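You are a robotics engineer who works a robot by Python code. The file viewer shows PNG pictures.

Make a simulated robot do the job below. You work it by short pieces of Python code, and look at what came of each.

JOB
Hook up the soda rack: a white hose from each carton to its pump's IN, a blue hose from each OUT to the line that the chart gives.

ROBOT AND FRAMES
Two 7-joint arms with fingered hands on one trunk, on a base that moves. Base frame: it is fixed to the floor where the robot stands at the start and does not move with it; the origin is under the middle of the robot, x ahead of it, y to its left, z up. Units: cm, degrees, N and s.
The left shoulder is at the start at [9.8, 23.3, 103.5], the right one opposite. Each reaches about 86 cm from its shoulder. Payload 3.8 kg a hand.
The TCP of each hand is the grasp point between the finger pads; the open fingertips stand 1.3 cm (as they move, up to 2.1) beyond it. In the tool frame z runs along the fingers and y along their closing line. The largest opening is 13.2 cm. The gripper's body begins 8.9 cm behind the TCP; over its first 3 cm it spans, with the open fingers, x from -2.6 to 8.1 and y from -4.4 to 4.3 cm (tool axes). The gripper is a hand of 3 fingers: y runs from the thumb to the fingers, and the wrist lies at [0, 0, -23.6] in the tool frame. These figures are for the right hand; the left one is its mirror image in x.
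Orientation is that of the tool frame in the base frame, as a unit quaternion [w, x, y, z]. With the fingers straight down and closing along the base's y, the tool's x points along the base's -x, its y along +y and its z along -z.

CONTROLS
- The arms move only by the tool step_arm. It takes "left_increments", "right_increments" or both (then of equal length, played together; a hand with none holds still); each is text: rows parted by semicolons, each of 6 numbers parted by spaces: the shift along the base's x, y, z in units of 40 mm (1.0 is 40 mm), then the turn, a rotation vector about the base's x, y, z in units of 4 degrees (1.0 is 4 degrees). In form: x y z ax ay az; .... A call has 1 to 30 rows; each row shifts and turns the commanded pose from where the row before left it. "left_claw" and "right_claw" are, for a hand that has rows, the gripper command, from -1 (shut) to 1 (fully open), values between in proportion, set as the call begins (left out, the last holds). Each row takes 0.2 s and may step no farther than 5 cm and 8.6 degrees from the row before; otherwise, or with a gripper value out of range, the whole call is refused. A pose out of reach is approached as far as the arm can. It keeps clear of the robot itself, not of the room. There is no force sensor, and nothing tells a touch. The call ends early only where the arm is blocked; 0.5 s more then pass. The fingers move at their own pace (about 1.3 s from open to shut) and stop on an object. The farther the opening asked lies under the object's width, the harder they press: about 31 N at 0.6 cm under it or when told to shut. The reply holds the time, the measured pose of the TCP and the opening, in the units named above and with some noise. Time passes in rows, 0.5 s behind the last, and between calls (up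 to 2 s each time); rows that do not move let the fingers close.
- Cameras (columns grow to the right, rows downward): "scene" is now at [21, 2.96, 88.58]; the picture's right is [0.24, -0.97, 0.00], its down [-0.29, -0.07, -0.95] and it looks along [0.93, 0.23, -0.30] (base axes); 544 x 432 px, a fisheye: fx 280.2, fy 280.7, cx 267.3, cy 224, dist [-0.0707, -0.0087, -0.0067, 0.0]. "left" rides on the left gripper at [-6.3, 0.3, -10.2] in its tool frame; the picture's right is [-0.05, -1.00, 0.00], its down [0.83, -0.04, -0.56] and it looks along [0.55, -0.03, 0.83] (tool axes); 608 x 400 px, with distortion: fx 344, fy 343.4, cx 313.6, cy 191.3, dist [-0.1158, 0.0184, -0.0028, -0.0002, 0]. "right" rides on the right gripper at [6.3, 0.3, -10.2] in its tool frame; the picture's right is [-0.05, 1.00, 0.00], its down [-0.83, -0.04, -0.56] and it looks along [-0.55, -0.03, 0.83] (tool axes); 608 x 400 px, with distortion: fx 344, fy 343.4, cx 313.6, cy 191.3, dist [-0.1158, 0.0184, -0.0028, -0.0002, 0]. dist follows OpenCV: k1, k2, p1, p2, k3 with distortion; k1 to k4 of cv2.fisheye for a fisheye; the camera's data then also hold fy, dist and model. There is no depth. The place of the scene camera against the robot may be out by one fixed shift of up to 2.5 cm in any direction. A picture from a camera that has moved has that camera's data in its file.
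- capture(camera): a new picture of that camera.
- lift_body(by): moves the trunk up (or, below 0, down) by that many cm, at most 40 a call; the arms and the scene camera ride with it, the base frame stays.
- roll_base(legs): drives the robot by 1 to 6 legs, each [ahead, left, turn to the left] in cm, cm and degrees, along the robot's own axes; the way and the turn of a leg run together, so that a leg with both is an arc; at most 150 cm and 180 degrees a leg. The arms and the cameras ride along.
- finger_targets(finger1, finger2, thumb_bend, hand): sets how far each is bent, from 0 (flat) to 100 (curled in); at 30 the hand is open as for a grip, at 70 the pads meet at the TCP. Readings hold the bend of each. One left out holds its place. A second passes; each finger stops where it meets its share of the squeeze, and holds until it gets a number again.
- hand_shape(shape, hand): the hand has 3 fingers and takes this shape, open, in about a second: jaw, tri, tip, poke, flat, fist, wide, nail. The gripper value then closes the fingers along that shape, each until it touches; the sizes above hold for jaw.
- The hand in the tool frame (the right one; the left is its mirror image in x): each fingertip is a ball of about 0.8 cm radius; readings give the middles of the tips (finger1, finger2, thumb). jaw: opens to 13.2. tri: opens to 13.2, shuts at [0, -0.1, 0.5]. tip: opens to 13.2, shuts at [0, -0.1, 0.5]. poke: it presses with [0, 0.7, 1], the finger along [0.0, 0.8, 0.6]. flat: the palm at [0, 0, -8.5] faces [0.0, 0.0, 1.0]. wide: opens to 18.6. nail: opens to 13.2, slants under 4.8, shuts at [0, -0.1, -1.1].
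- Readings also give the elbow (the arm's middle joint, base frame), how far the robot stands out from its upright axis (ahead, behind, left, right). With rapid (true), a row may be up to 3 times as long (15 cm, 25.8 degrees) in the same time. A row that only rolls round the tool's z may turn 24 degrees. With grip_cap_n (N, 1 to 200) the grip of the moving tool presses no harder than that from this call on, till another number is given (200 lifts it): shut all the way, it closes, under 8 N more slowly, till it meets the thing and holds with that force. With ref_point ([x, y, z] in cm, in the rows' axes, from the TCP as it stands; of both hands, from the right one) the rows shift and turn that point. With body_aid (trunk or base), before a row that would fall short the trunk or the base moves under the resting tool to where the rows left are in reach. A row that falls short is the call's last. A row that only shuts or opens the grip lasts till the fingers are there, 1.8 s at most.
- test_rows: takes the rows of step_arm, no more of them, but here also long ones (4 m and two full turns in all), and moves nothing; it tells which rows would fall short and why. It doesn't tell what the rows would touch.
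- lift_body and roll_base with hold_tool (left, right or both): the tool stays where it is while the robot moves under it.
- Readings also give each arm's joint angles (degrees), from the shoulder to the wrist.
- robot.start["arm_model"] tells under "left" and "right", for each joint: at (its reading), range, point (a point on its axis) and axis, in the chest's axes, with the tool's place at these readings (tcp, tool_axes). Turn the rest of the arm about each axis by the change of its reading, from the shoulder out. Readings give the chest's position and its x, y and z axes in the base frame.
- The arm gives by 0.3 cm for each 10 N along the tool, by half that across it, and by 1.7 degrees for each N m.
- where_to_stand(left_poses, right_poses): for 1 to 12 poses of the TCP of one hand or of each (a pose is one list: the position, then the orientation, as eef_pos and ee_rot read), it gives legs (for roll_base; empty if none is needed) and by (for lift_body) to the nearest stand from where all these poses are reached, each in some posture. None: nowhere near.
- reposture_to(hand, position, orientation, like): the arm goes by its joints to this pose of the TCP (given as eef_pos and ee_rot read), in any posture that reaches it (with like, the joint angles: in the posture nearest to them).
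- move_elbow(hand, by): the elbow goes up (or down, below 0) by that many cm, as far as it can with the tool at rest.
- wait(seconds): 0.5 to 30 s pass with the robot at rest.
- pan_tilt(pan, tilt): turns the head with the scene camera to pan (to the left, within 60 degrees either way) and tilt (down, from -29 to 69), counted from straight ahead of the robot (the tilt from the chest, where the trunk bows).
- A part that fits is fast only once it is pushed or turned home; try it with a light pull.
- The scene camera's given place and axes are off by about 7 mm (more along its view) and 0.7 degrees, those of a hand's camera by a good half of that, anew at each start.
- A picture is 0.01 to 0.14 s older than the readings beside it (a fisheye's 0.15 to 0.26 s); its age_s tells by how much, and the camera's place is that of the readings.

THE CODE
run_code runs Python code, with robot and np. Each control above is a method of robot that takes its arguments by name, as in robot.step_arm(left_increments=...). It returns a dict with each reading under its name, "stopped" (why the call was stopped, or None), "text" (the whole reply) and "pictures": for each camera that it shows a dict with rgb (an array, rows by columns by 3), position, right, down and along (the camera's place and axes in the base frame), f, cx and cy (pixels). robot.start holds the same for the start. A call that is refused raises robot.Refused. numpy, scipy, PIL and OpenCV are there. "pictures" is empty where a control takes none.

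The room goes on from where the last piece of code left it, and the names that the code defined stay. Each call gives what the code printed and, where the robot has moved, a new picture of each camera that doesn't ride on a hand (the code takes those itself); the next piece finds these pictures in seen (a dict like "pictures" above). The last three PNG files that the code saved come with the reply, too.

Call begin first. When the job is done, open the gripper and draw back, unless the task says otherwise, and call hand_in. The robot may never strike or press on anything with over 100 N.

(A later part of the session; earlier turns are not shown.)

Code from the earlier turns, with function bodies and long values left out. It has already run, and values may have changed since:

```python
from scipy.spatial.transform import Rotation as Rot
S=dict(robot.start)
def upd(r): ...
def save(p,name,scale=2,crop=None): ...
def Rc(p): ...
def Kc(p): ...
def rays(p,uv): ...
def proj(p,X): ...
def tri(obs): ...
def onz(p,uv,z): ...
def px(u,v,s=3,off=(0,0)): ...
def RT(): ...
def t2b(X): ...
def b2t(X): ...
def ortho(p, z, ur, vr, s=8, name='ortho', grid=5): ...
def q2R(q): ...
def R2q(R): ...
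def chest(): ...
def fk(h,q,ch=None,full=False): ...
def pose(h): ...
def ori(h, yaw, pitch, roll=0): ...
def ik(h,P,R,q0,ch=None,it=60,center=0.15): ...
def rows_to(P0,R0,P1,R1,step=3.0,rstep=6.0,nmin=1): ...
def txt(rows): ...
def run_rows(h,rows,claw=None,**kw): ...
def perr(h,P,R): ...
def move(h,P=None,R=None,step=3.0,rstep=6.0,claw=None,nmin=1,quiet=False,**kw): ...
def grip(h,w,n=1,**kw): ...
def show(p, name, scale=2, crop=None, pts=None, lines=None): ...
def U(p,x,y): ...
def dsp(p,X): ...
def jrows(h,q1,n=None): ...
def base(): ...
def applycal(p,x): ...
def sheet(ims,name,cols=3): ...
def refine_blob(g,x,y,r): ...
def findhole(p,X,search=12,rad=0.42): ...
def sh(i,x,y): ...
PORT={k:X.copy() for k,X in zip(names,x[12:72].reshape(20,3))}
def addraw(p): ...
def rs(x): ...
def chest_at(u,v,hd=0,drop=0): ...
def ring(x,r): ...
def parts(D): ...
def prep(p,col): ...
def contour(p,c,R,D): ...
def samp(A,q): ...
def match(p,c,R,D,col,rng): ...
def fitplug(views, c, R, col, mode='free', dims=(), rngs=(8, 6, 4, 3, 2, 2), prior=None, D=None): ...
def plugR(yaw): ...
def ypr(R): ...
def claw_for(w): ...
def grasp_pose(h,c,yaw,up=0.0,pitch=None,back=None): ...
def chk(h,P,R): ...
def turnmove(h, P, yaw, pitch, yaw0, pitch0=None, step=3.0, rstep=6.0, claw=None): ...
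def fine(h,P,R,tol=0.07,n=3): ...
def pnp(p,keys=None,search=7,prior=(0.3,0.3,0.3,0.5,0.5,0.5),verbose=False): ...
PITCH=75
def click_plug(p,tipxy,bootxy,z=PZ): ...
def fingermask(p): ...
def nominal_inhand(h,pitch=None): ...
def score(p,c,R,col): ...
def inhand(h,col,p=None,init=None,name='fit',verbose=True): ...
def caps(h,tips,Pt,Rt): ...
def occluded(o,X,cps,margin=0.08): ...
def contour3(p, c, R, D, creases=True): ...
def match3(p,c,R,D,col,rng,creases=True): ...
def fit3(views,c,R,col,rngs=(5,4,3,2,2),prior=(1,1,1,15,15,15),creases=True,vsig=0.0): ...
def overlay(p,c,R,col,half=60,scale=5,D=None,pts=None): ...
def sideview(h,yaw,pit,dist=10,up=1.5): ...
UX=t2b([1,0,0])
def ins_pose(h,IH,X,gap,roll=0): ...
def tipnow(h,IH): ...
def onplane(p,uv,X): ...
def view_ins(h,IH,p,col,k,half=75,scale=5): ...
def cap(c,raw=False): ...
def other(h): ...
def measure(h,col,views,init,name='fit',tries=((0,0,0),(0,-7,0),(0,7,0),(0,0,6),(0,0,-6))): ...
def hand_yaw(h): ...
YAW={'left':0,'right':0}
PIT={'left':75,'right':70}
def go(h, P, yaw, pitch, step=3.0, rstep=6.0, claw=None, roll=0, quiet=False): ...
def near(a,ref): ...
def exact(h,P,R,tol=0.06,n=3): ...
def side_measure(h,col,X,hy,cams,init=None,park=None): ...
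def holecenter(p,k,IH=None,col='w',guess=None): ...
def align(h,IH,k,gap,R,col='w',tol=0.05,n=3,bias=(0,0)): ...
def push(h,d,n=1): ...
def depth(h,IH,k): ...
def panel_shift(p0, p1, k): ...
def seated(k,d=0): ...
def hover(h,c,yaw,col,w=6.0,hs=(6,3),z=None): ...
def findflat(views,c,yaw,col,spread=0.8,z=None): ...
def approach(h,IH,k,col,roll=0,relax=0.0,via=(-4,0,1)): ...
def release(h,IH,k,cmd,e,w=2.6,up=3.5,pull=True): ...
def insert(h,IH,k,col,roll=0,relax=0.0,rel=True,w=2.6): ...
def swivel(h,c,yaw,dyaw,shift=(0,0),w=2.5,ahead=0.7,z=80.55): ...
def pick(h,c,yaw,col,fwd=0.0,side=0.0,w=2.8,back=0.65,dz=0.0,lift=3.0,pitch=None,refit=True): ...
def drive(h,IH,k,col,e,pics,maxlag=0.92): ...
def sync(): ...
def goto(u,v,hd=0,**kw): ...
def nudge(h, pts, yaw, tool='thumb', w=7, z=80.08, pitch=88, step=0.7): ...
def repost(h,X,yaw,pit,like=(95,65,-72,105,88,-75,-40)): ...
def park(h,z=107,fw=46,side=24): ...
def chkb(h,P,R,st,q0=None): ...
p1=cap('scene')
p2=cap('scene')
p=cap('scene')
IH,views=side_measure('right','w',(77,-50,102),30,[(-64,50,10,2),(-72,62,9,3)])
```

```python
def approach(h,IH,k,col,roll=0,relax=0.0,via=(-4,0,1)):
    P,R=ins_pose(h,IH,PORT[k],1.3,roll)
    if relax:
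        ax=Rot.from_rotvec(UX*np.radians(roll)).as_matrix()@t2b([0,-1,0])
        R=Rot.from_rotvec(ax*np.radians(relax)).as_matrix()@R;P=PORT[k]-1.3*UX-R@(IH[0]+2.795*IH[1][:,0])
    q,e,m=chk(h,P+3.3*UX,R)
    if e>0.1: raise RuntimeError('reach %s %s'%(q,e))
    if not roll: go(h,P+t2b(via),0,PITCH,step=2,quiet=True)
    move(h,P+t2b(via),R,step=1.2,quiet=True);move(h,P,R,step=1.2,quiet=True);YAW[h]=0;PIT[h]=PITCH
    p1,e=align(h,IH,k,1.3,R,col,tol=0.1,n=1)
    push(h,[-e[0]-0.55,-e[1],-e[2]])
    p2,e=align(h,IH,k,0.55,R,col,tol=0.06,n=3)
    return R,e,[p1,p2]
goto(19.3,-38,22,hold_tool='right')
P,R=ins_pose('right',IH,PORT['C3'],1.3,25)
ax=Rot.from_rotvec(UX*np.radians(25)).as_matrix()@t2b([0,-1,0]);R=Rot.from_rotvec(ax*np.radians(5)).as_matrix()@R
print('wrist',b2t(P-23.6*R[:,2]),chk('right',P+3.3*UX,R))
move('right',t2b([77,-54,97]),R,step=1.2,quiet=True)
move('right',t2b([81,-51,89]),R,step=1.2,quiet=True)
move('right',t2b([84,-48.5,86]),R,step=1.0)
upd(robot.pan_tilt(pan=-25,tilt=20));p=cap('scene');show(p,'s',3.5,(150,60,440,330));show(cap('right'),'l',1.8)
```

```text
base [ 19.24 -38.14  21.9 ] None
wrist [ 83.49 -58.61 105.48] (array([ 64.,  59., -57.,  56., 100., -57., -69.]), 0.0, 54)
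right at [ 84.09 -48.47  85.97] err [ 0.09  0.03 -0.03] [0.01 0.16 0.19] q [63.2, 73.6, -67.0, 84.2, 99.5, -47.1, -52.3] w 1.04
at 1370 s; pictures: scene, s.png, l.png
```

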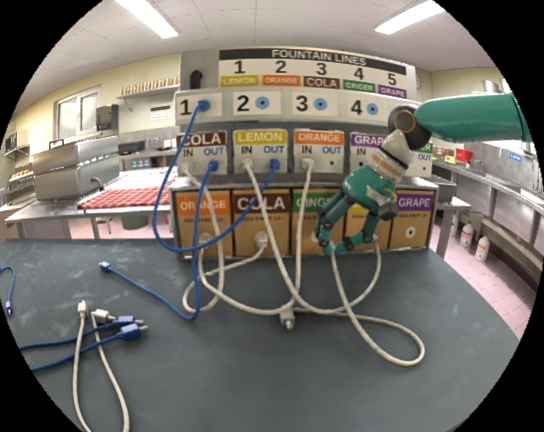

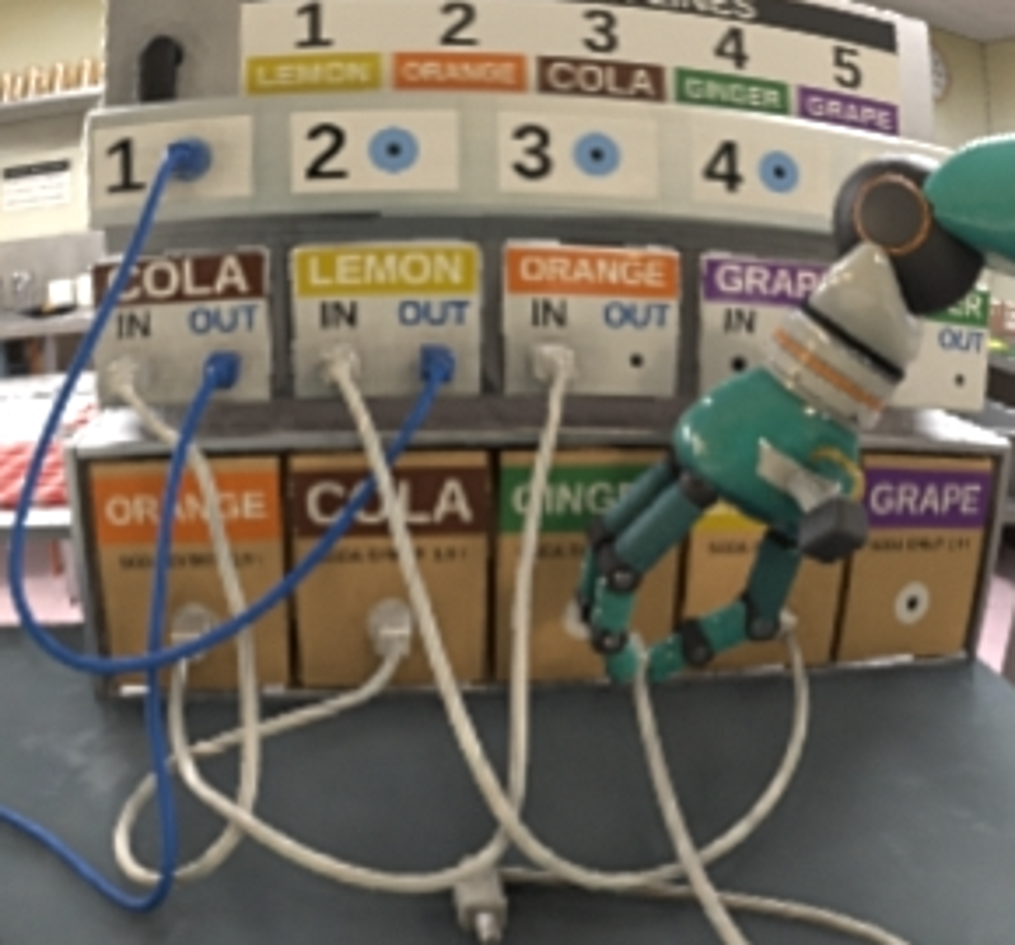

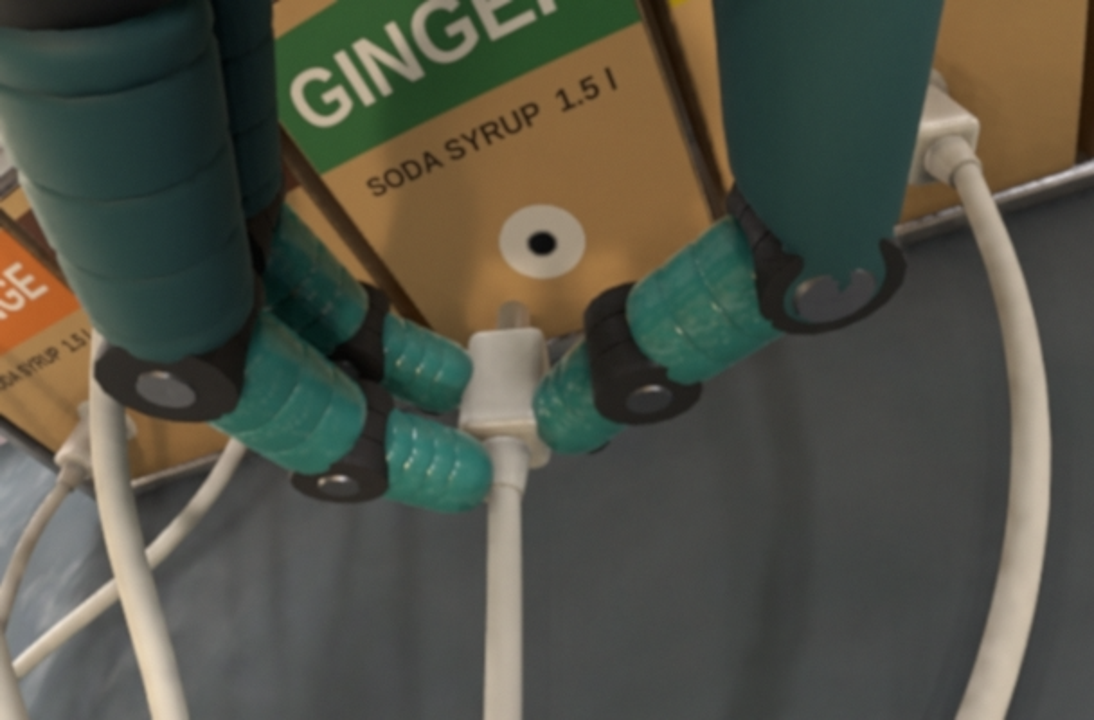

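```python
def release(h,IH,k,cmd,e,w=2.6,up=3.5,pull=True):
    lag=cmd-e[0]
    push(h,[-lag*0.6,0,0]);push(h,[-lag*0.4-(0.2 if pull else 0),0,0])
    p,e2=depth(h,IH,k);print('  after light pull',e2)
    if pull: push(h,[0.2,0,0])
    grip(h,claw_for(w),n=3)
    pa=cap(h);P,R=pose(h);z=-R[:,2];z=z-(z@UX)*UX;z/=np.linalg.norm(z)
    move(h,P-0.8*UX+up*z,R,step=1,quiet=True)
    return pa,cap(h)
ok,cmd,e=insert('right',IH,'C3','w',roll=25,relax=5);print(ok,cmd,e)
```

```text
gap 1.29  dv 0.01 dz 0.13 | hole off [-0.05 -0.09] r 0.45 con 103 n 39
  gap 1.33  dv -0.05 dz 0.13 | hole off [-0.04 -0.02] r 0.45 con 105 n 38
  gap 0.62  dv 0.02 dz -0.13 | hole off [ 0.04 -0.07] r 0.45 con 98 n 32
  gap 0.49  dv -0.00 dz 0.04 | hole off [-0.01 -0.08] r 0.45 con 95 n 25
  cmd 0.10 [ 0.06  0.09 -0.09]
  cmd 0.50 [ 0.33  0.01 -0.06]
  cmd 0.80 [ 0.5  -0.   -0.13]
  cmd 1.10 [ 0.74  0.02 -0.09]
  cmd 1.40 [ 0.8   0.02 -0.07]
  cmd 1.70 [ 0.74 -0.02 -0.09]
True 1.7000000000000002 [ 0.74 -0.02 -0.09]
at 1377 s; pictures: scene, ins.png
```

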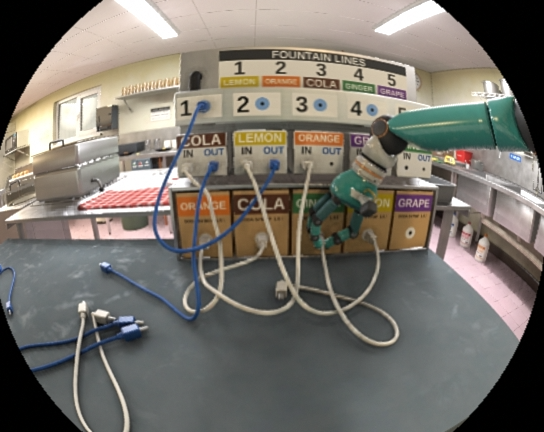

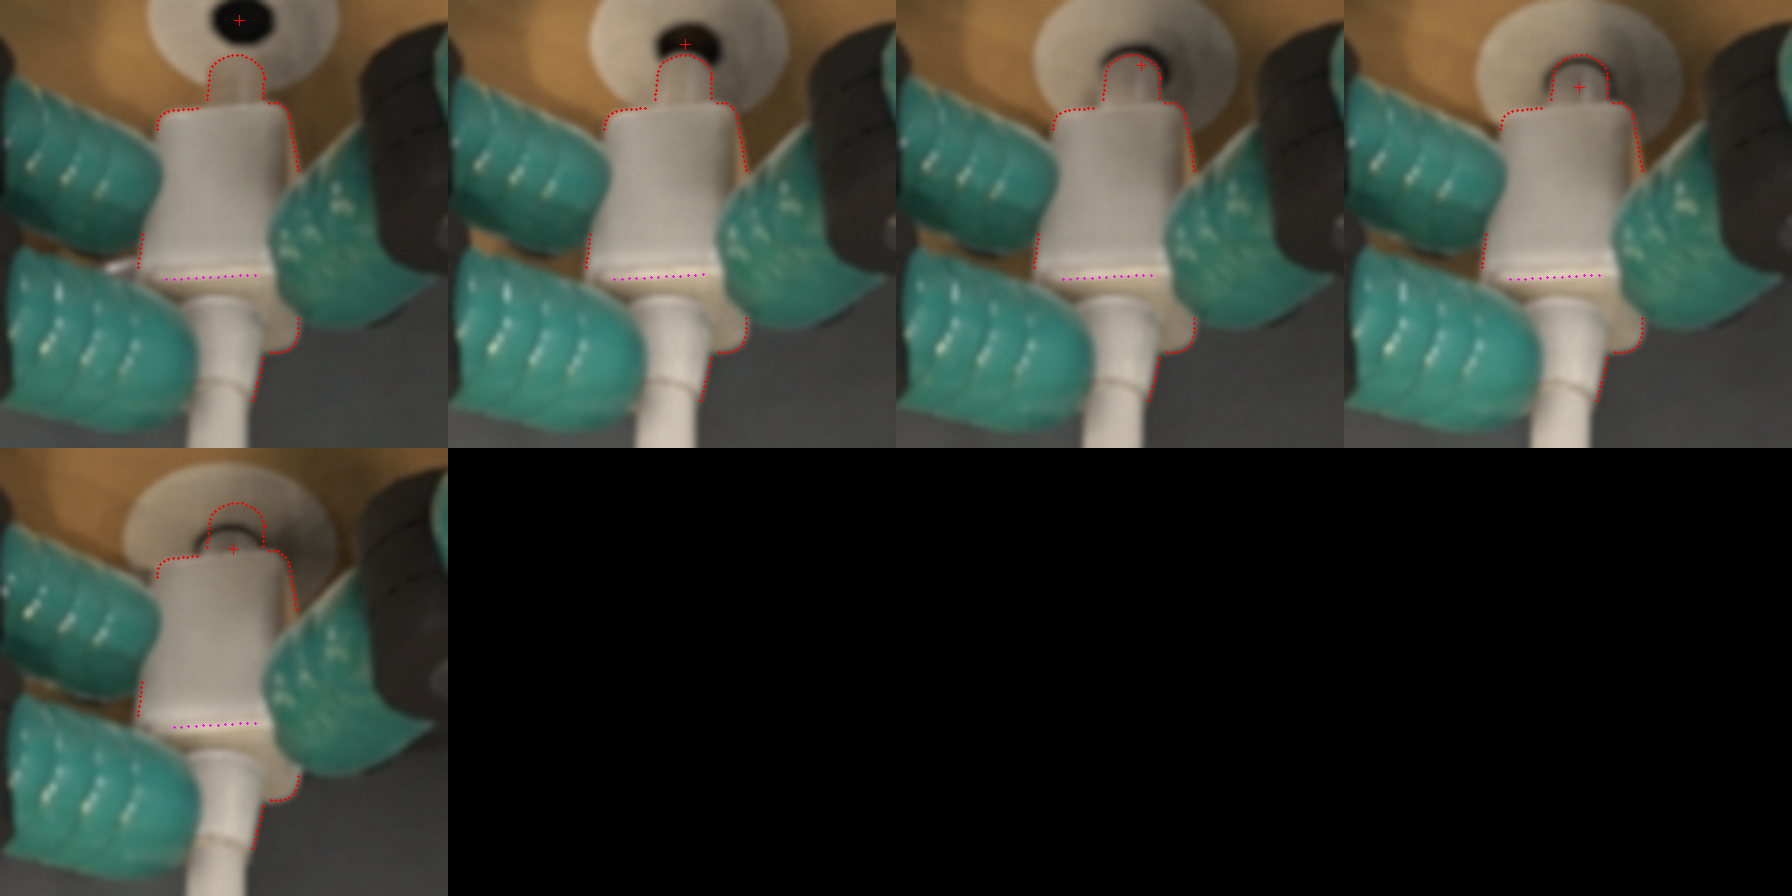

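```python
h='right';k='C3'
push(h,[-0.6,0,0]);cmd-=0.6
ax=Rot.from_rotvec(UX*np.radians(25)).as_matrix()@t2b([0,-1,0]);dR=Rot.from_rotvec(ax*np.radians(-3.5))
P0,R0=pose(h);r=P0-PORT[k];dp=dR.apply(r)-r
run_rows(h,[np.r_[dp/4/2,np.degrees(dR.as_rotvec())/4/2]]*2)
p,e=depth(h,IH,k);print('cmd %.2f'%cmd,e);pics=[p]
while True:
    lag=cmd-e[0]
    if lag>1.2 or cmd>2.4 or (e[0]>1.25 and lag>0.68): break
    push(h,[0.25,0,0]);cmd+=0.25
    p,e=depth(h,IH,k);print('  cmd %.2f'%cmd,e)
pics.append(p)
sheet([view_ins(h,IH,p,'w',k,70,4) for p in pics],'ins',2)
```

```text
cmd 1.10 [ 0.85  0.03 -0.13]
  cmd 1.35 [ 0.89  0.03 -0.16]
  cmd 1.60 [ 1.03  0.03 -0.11]
  cmd 1.85 [ 1.   -0.   -0.14]
  cmd 2.10 [ 1.44  0.03 -0.13]
  cmd 2.35 [ 1.52  0.12 -0.07]
at 1380 s; pictures: scene, ins.png
```

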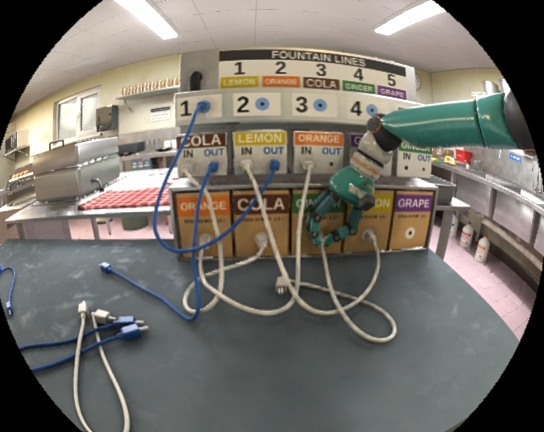

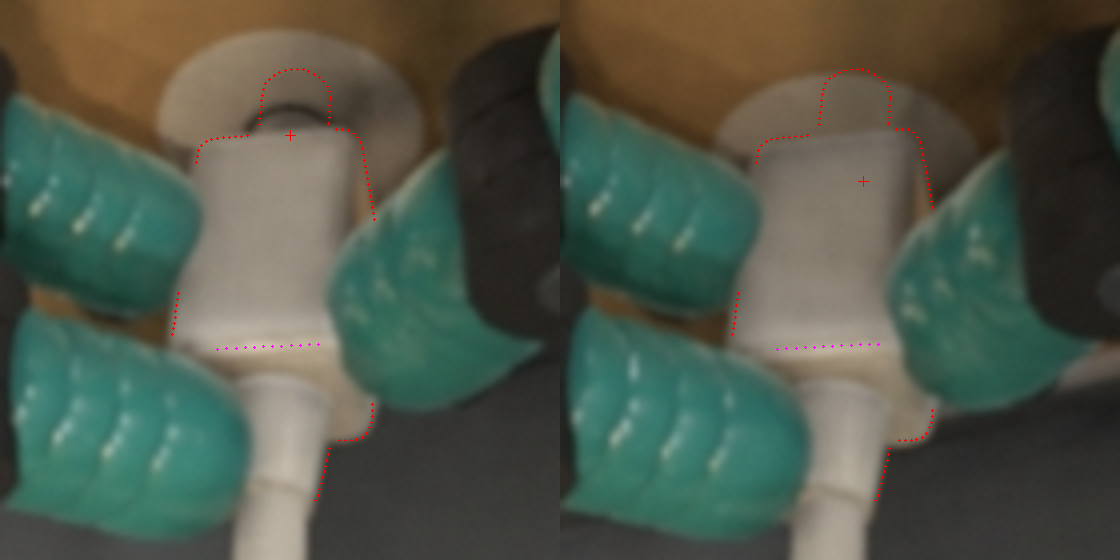

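```python
pa,pb=release(h,IH,k,cmd,e,2.5)
P,R=pose(h);move(h,t2b([80,-54,97]),R,step=1.2,quiet=True)
go(h,t2b([62,-52,95]),10,PITCH,claw=1,quiet=True);p=cap(h)
sheet([overlay(q,*seated(k),'w',70,3.2) for q in(pa,pb)],'ins',2)
show(p,'l',2.2);ortho(p,79.8,(50,95),(-78,-25),14,'o')
```

```text
after light pull [ 1.41 -0.03 -0.06]
at 1390 s; pictures: scene, ins.png, l.png, o.png
```

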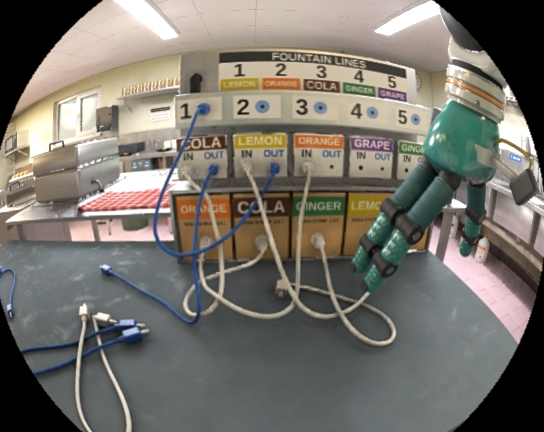

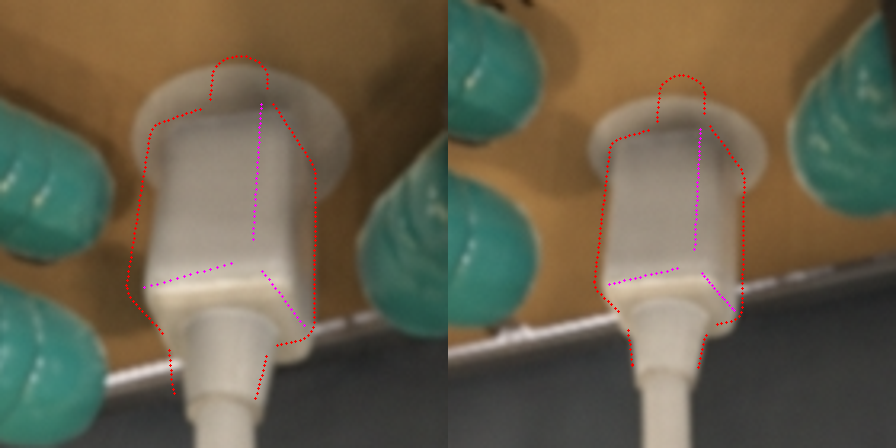

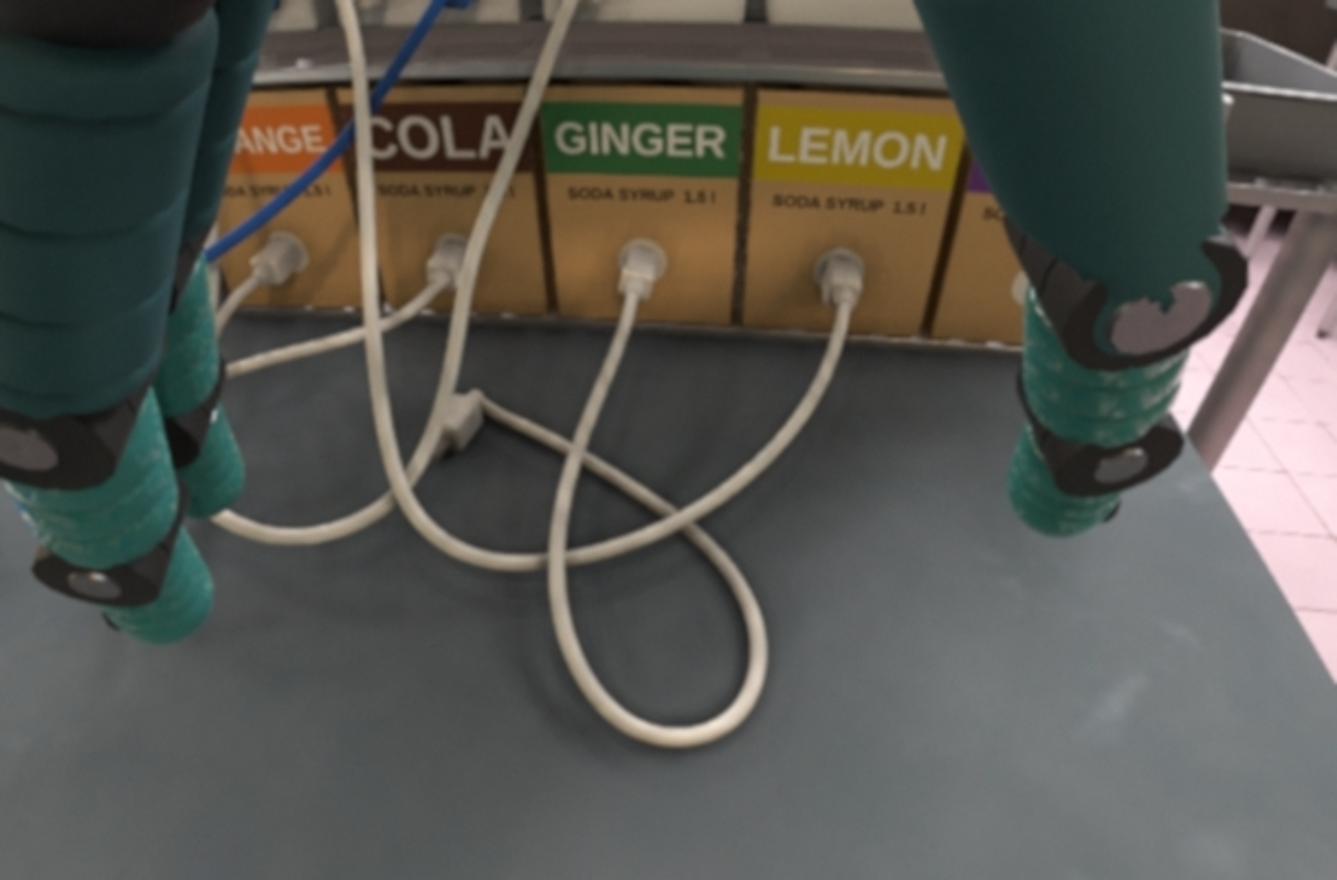

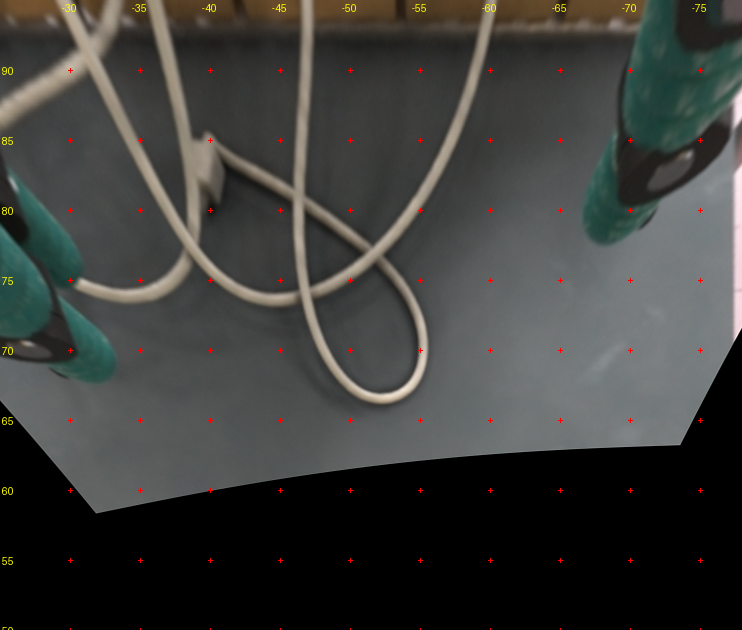

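```python
goto(14,-38,10,hold_tool='right')
go('right',t2b([66,-48,90]),40,88,quiet=True)
nudge('right',[(70.3,-52),(62,-51),(56,-46),(54.5,-39)],40,w=10)
go('right',t2b([52,-42,97]),10,80,claw=1,quiet=True);p=cap('right');show(p,'l',2.2)
```

```text
base [ 13.49 -38.55  10.2 ] None
at 1410 s; pictures: scene, nudge.png, l.png
```

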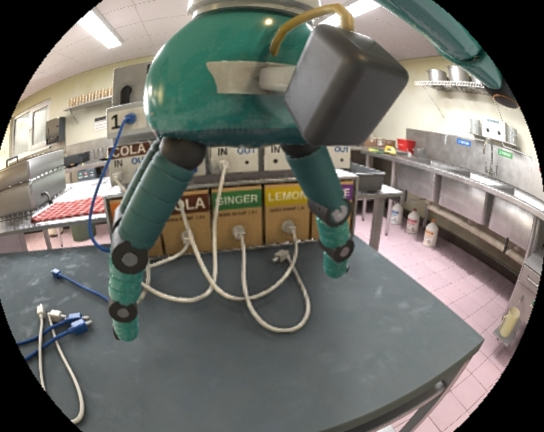

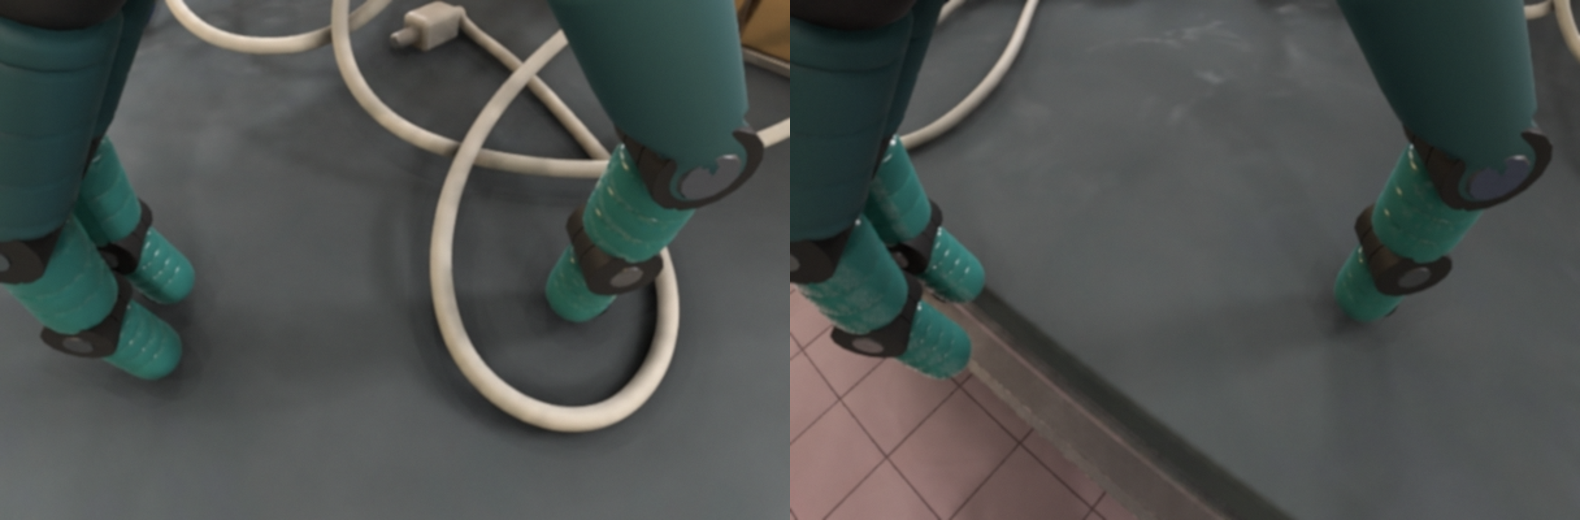

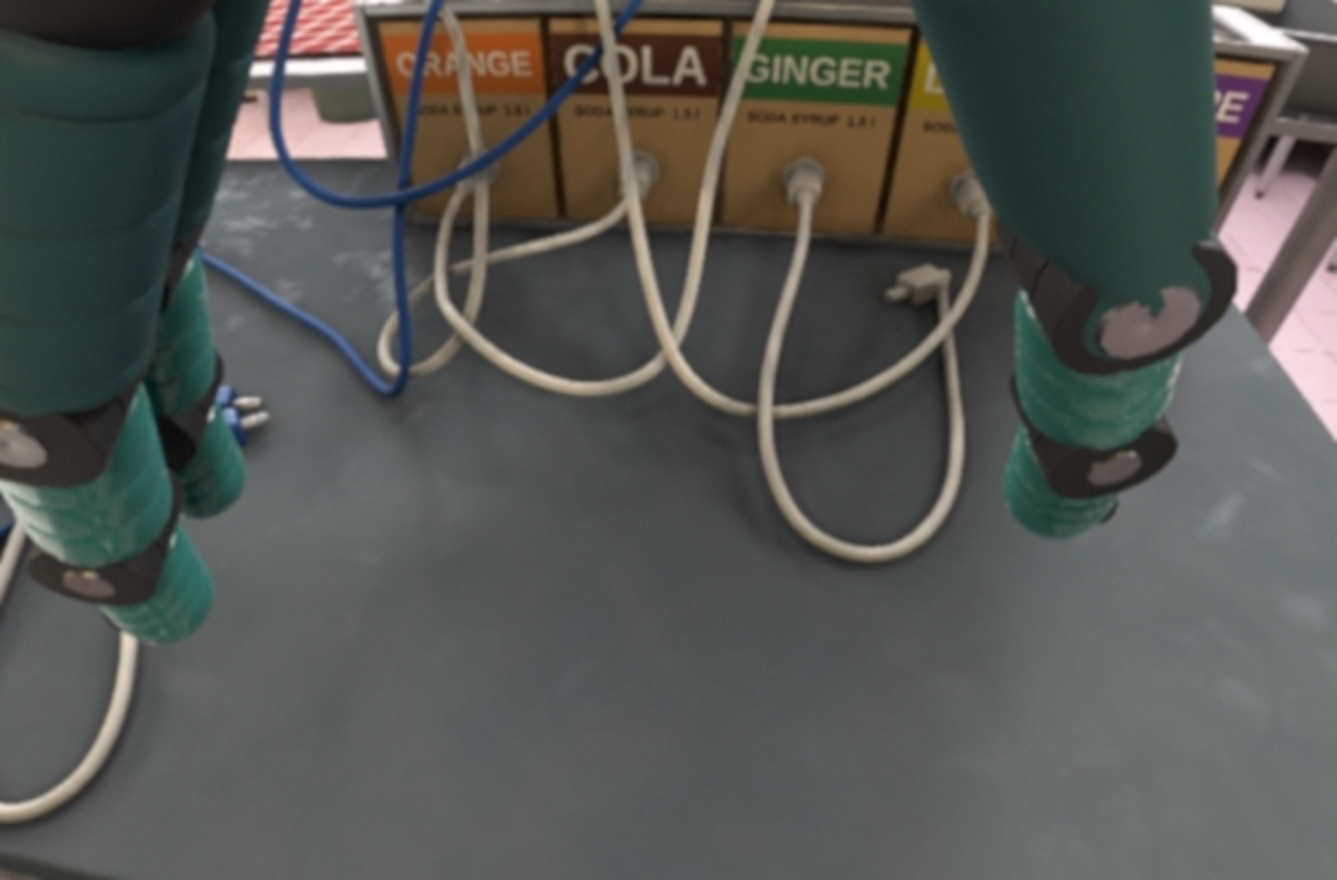

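```python
go('right',t2b([68,-56,88]),0,85,claw=claw_for(5),quiet=True);upd(robot.wait(seconds=0.5));p=cap('right')
show(p,'l',2);ortho(p,79.5,(62,92),(-72,-40),25,'o',grid=2)
```

```text
at 1413 s; pictures: scene, l.png, o.png
```

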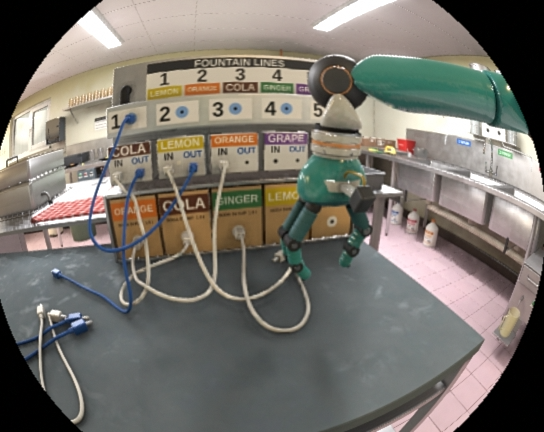

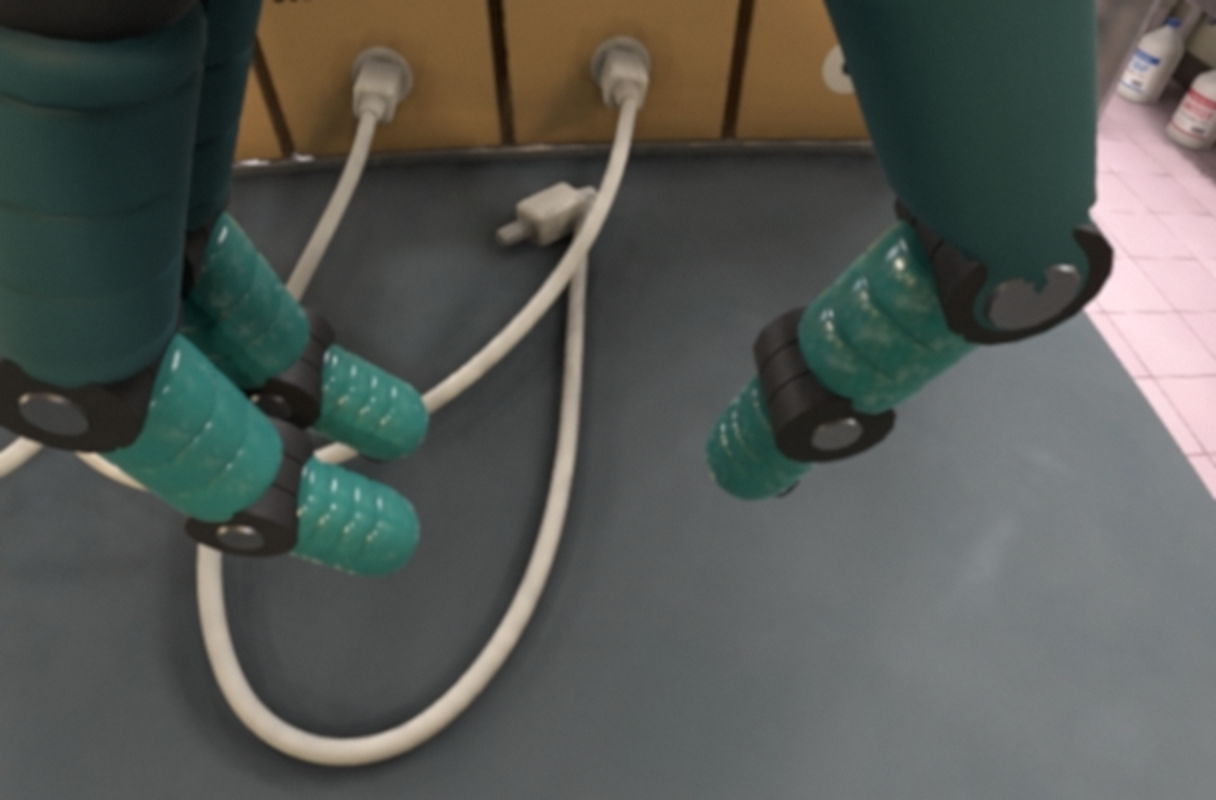

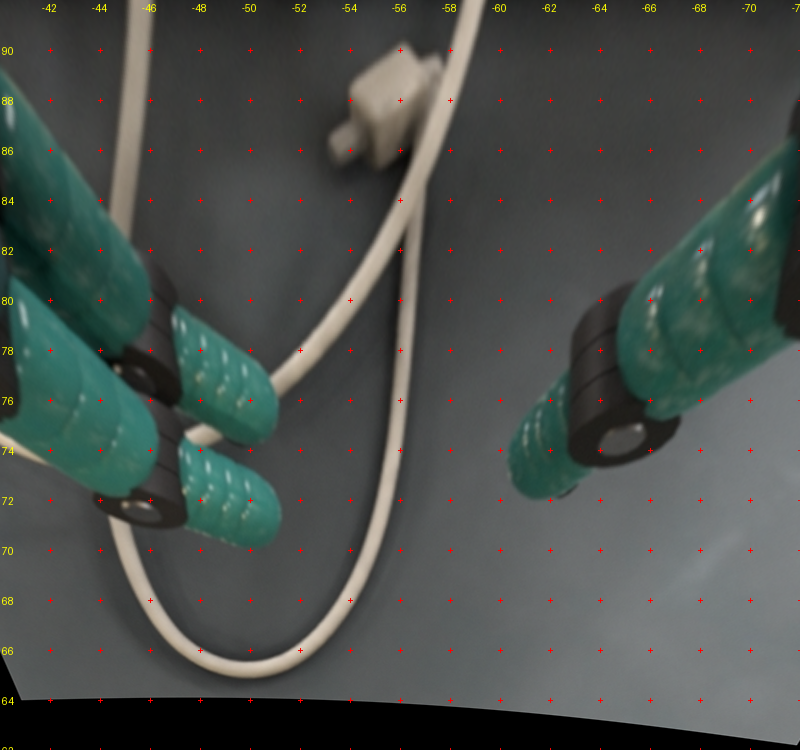

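```python
h='right'
def cage_pose(h,X,yaw,z=80.05,pitch=88):
    R=ori(h,yaw,pitch);return t2b([X[0],X[1],z])-0.46*R[:,2],R
P,R=cage_pose(h,(69.8,-54.85),-17)
go(h,P+[0,0,3],-17,88,claw=claw_for(2.6),quiet=True);grip(h,claw_for(2.6),n=2)
move(h,P,R,step=0.7,quiet=True);pa=cap(h)
grip(h,claw_for(0.42),n=4,grip_cap_n=4);pb=cap(h);print(S[h+'_fingertips'],S[h+'_gripper_width'])
ps=[]
for X,y in [((66,-54),-40),((63,-51),-70)]:
    P,R=cage_pose(h,X,y);go(h,P,y,88,step=0.7,rstep=4,quiet=True);ps.append(cap(h))
sheet([show(q,None,1.5) for q in [pa,pb]+ps],'l',2)
```

```text
[[1.14, 0.79, 0.46], [-1.19, 0.76, 0.48], [-0.07, -1.02, 0.37]] 0.72
at 1421 s; pictures: scene, l.png
```

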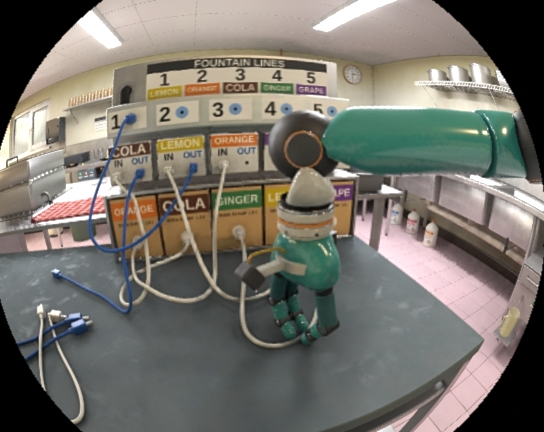

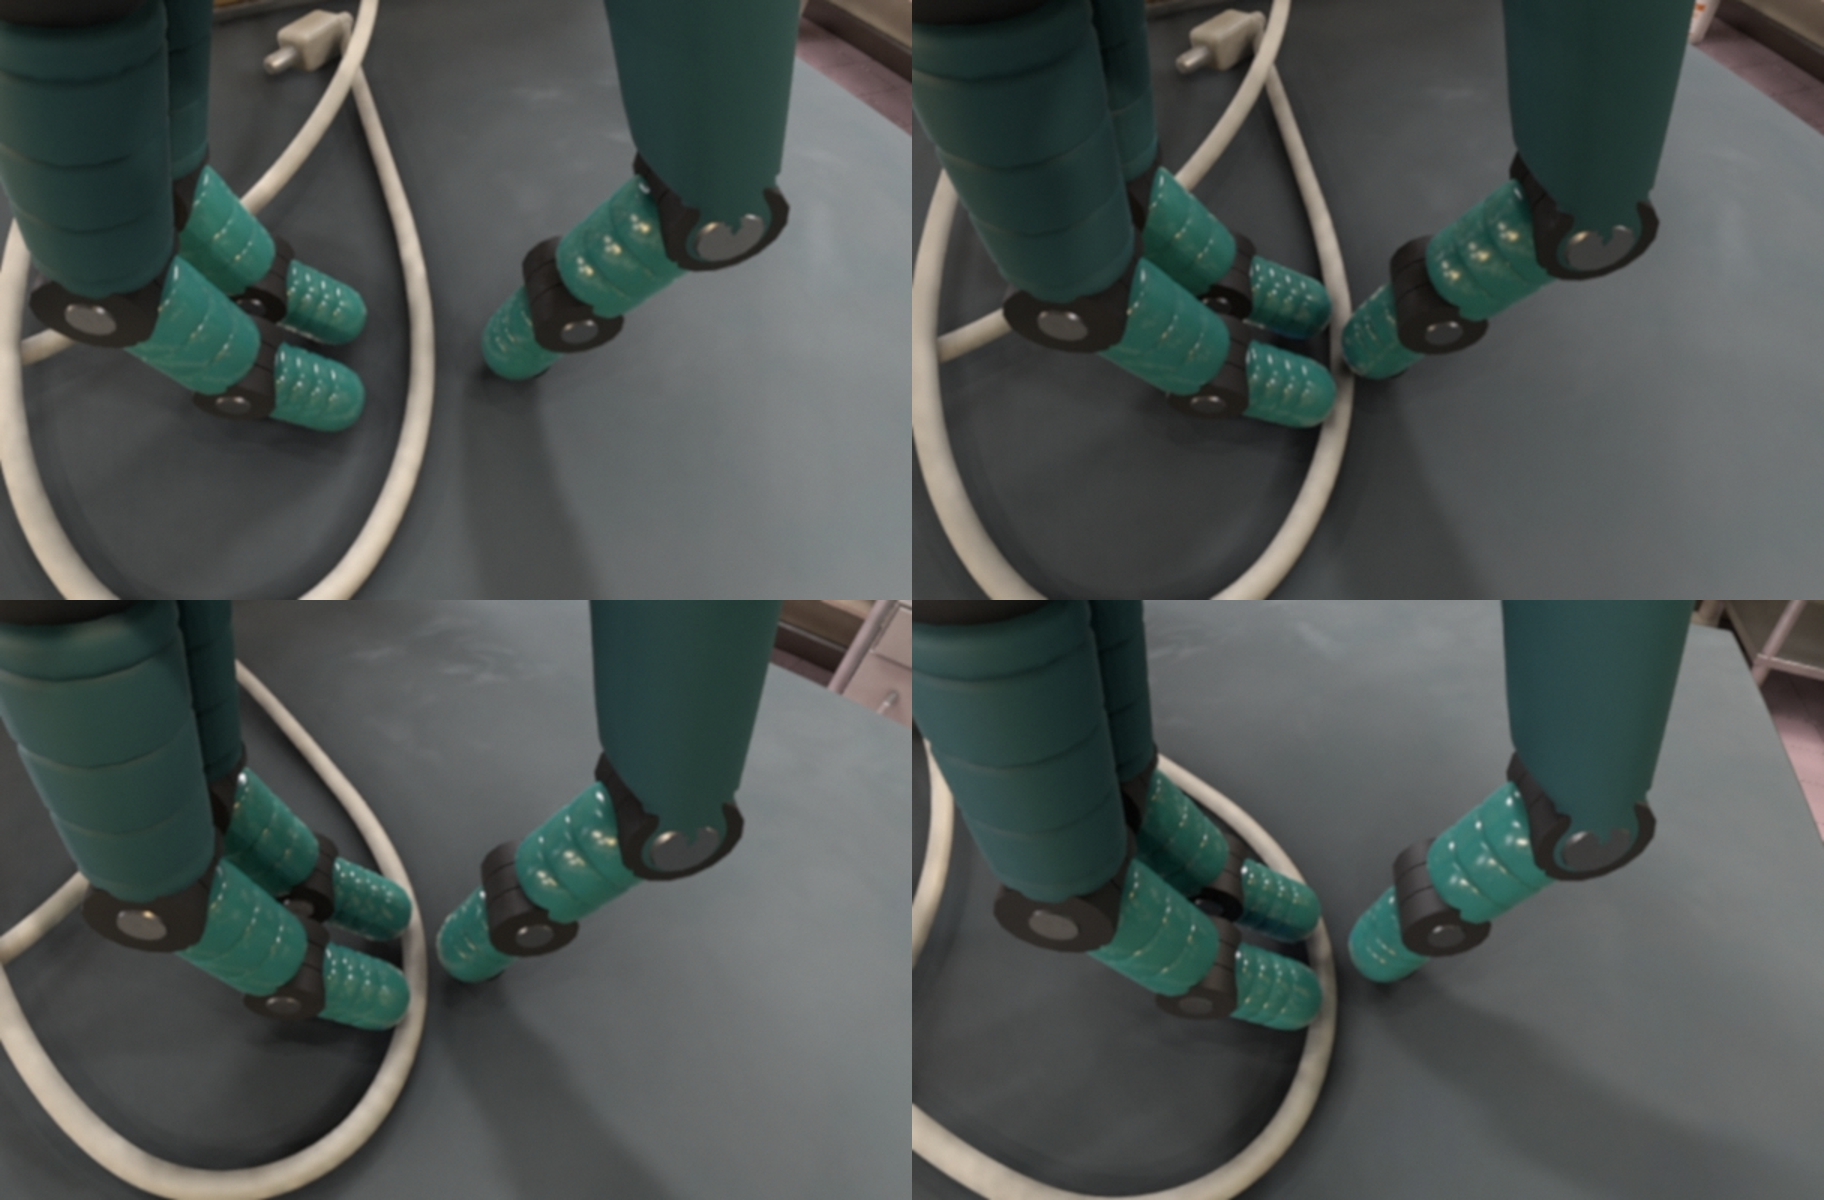

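```python
print(S[h+'_fingertips'],S[h+'_gripper_width'])
upd(robot.pan_tilt(pan=-25,tilt=32));ps=[]
for X,y in [((60,-49),-85),((57.5,-46),-100),((56,-42),-115),((55.5,-38),-125)]:
    P,R=cage_pose(h,X,y);print(chk(h,P,R));go(h,P,y,88,step=0.7,rstep=4,quiet=True);ps.append(cap('scene'))
sheet([show(q,None,2.4,(70,110,470,400)) for q in ps],'l',2)
```

```text
[[1.21, 1.12, 0.45], [-1.18, 1.12, 0.57], [0.01, -1.18, 0.45]] 0.53
(array([ 66.,  52., -70., 101.,  72., -82.,  68.]), 0.0, 33)
(array([ 66.,  48., -70., 103.,  71., -84.,  88.]), 0.0, 31)
(array([ 67.,  42., -70., 102.,  70., -86., 107.]), 0.0, 29)
(array([ 69.,  36., -70.,  98.,  70., -88., 119.]), 0.0, 27)
at 1429 s; pictures: scene, l.png
```

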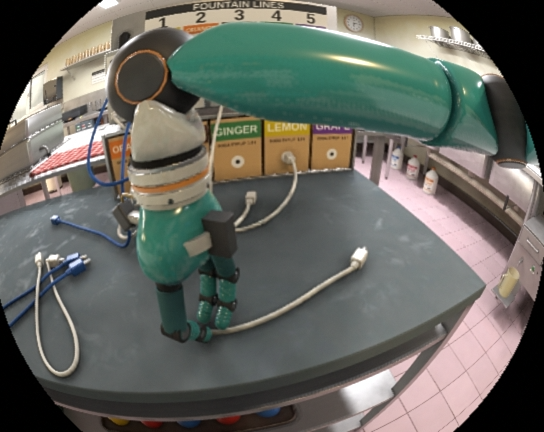

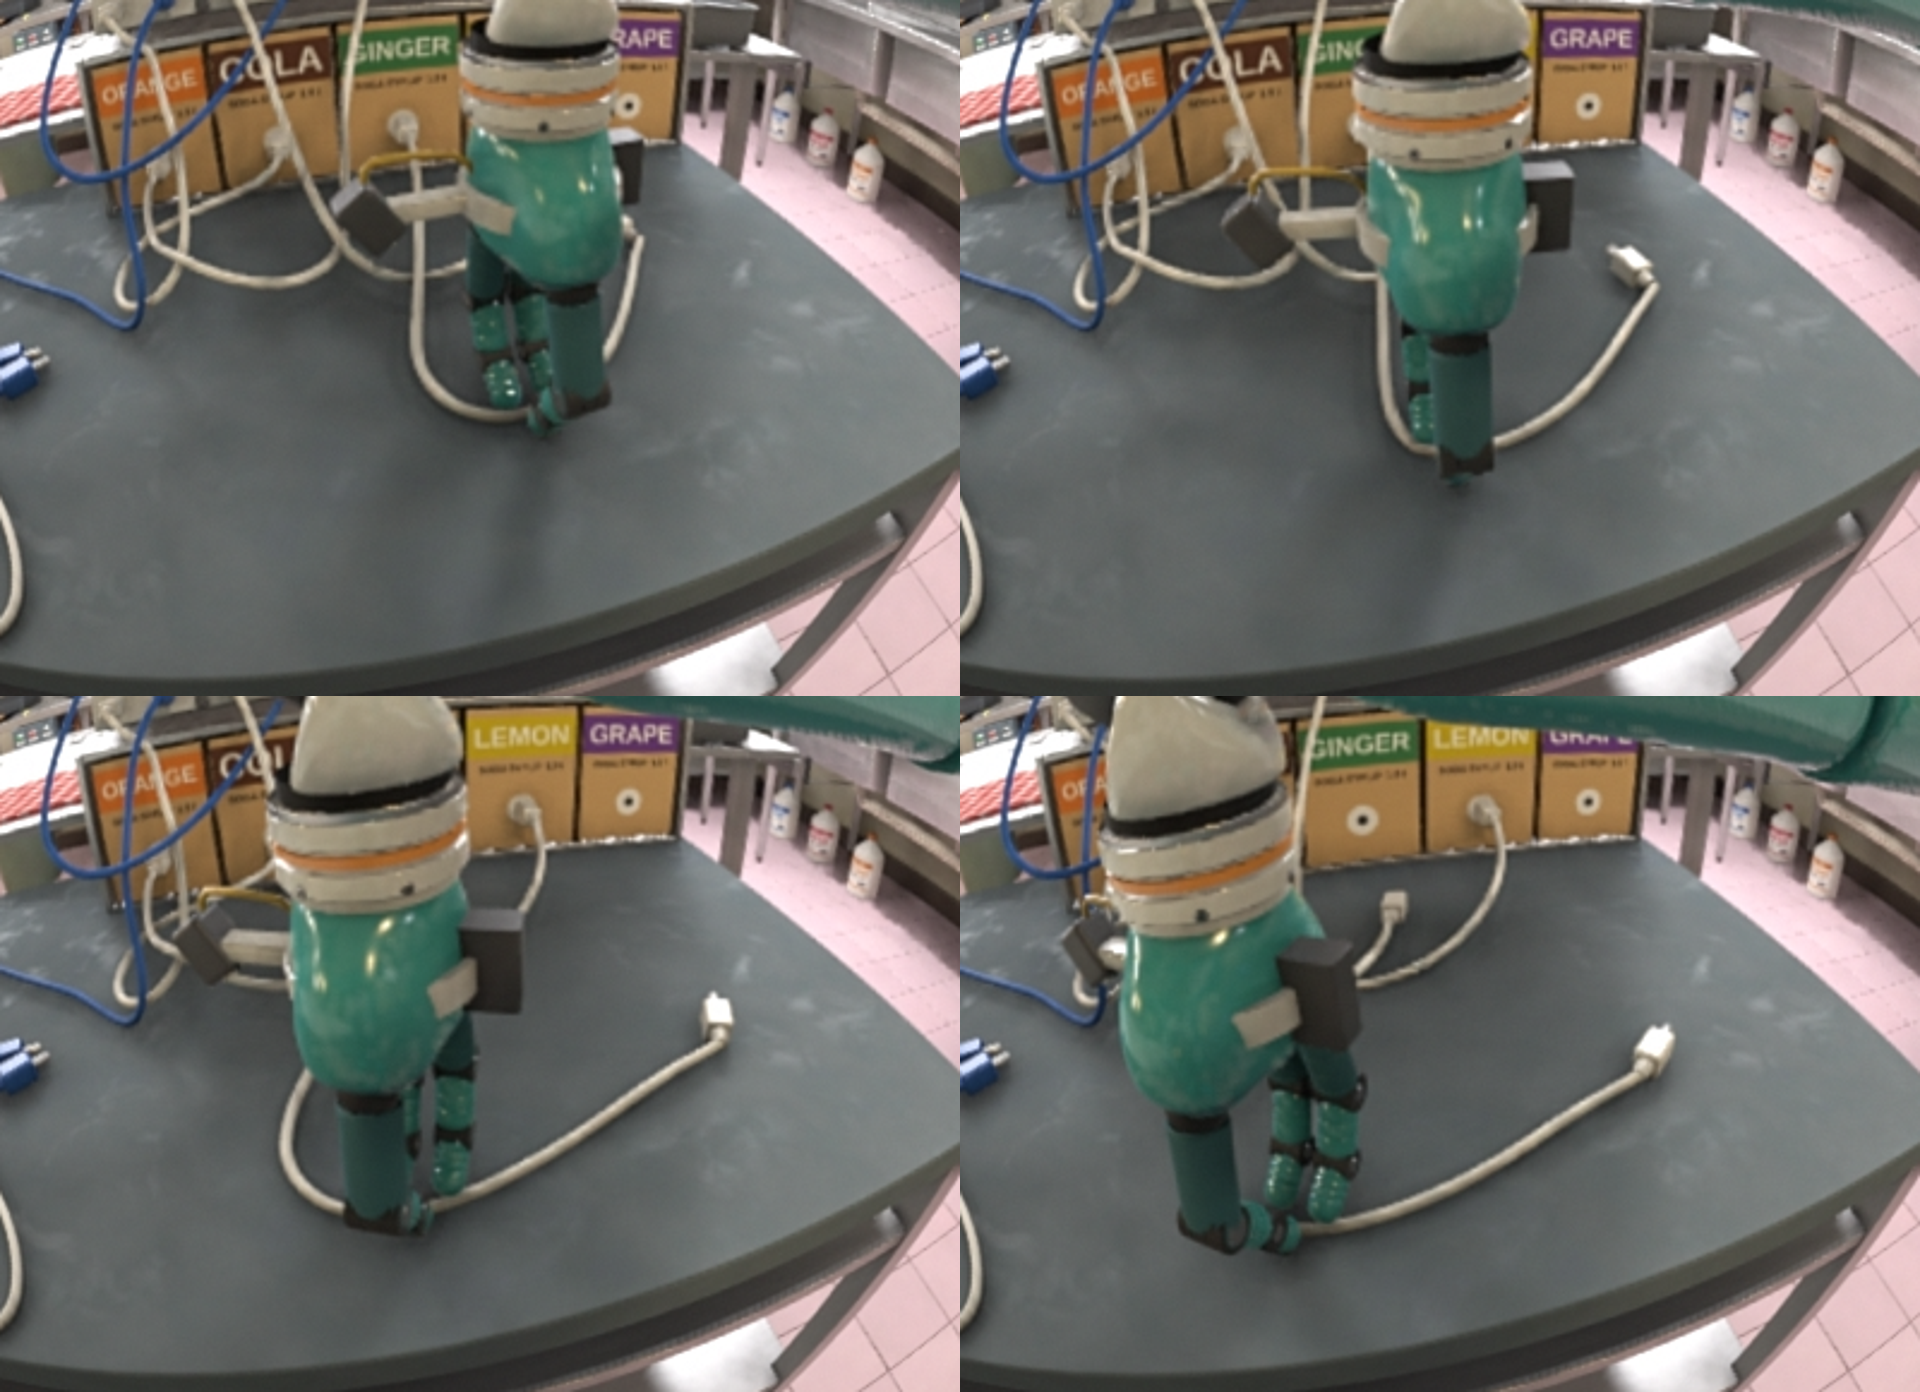

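```python
grip(h,claw_for(3),n=3,grip_cap_n=200)
move(h,pose(h)[0]+[0,0,10],None,step=1.2,quiet=True)
go(h,t2b([60,-50,96]),-60,80,quiet=True)
go(h,t2b([66,-52,96]),0,70,claw=1,quiet=True);upd(robot.wait(seconds=0.5));p=cap(h)
show(p,'l',2.5,pts=[PORT[k] for k in('C2','C3','C4','C5','I2','I3','O3','I4')])
ps=cap('scene');ortho(ps,79.8,(47,95),(-80,-5),14,'o')
```

```text
at 1440 s; pictures: scene, l.png, o.png
```

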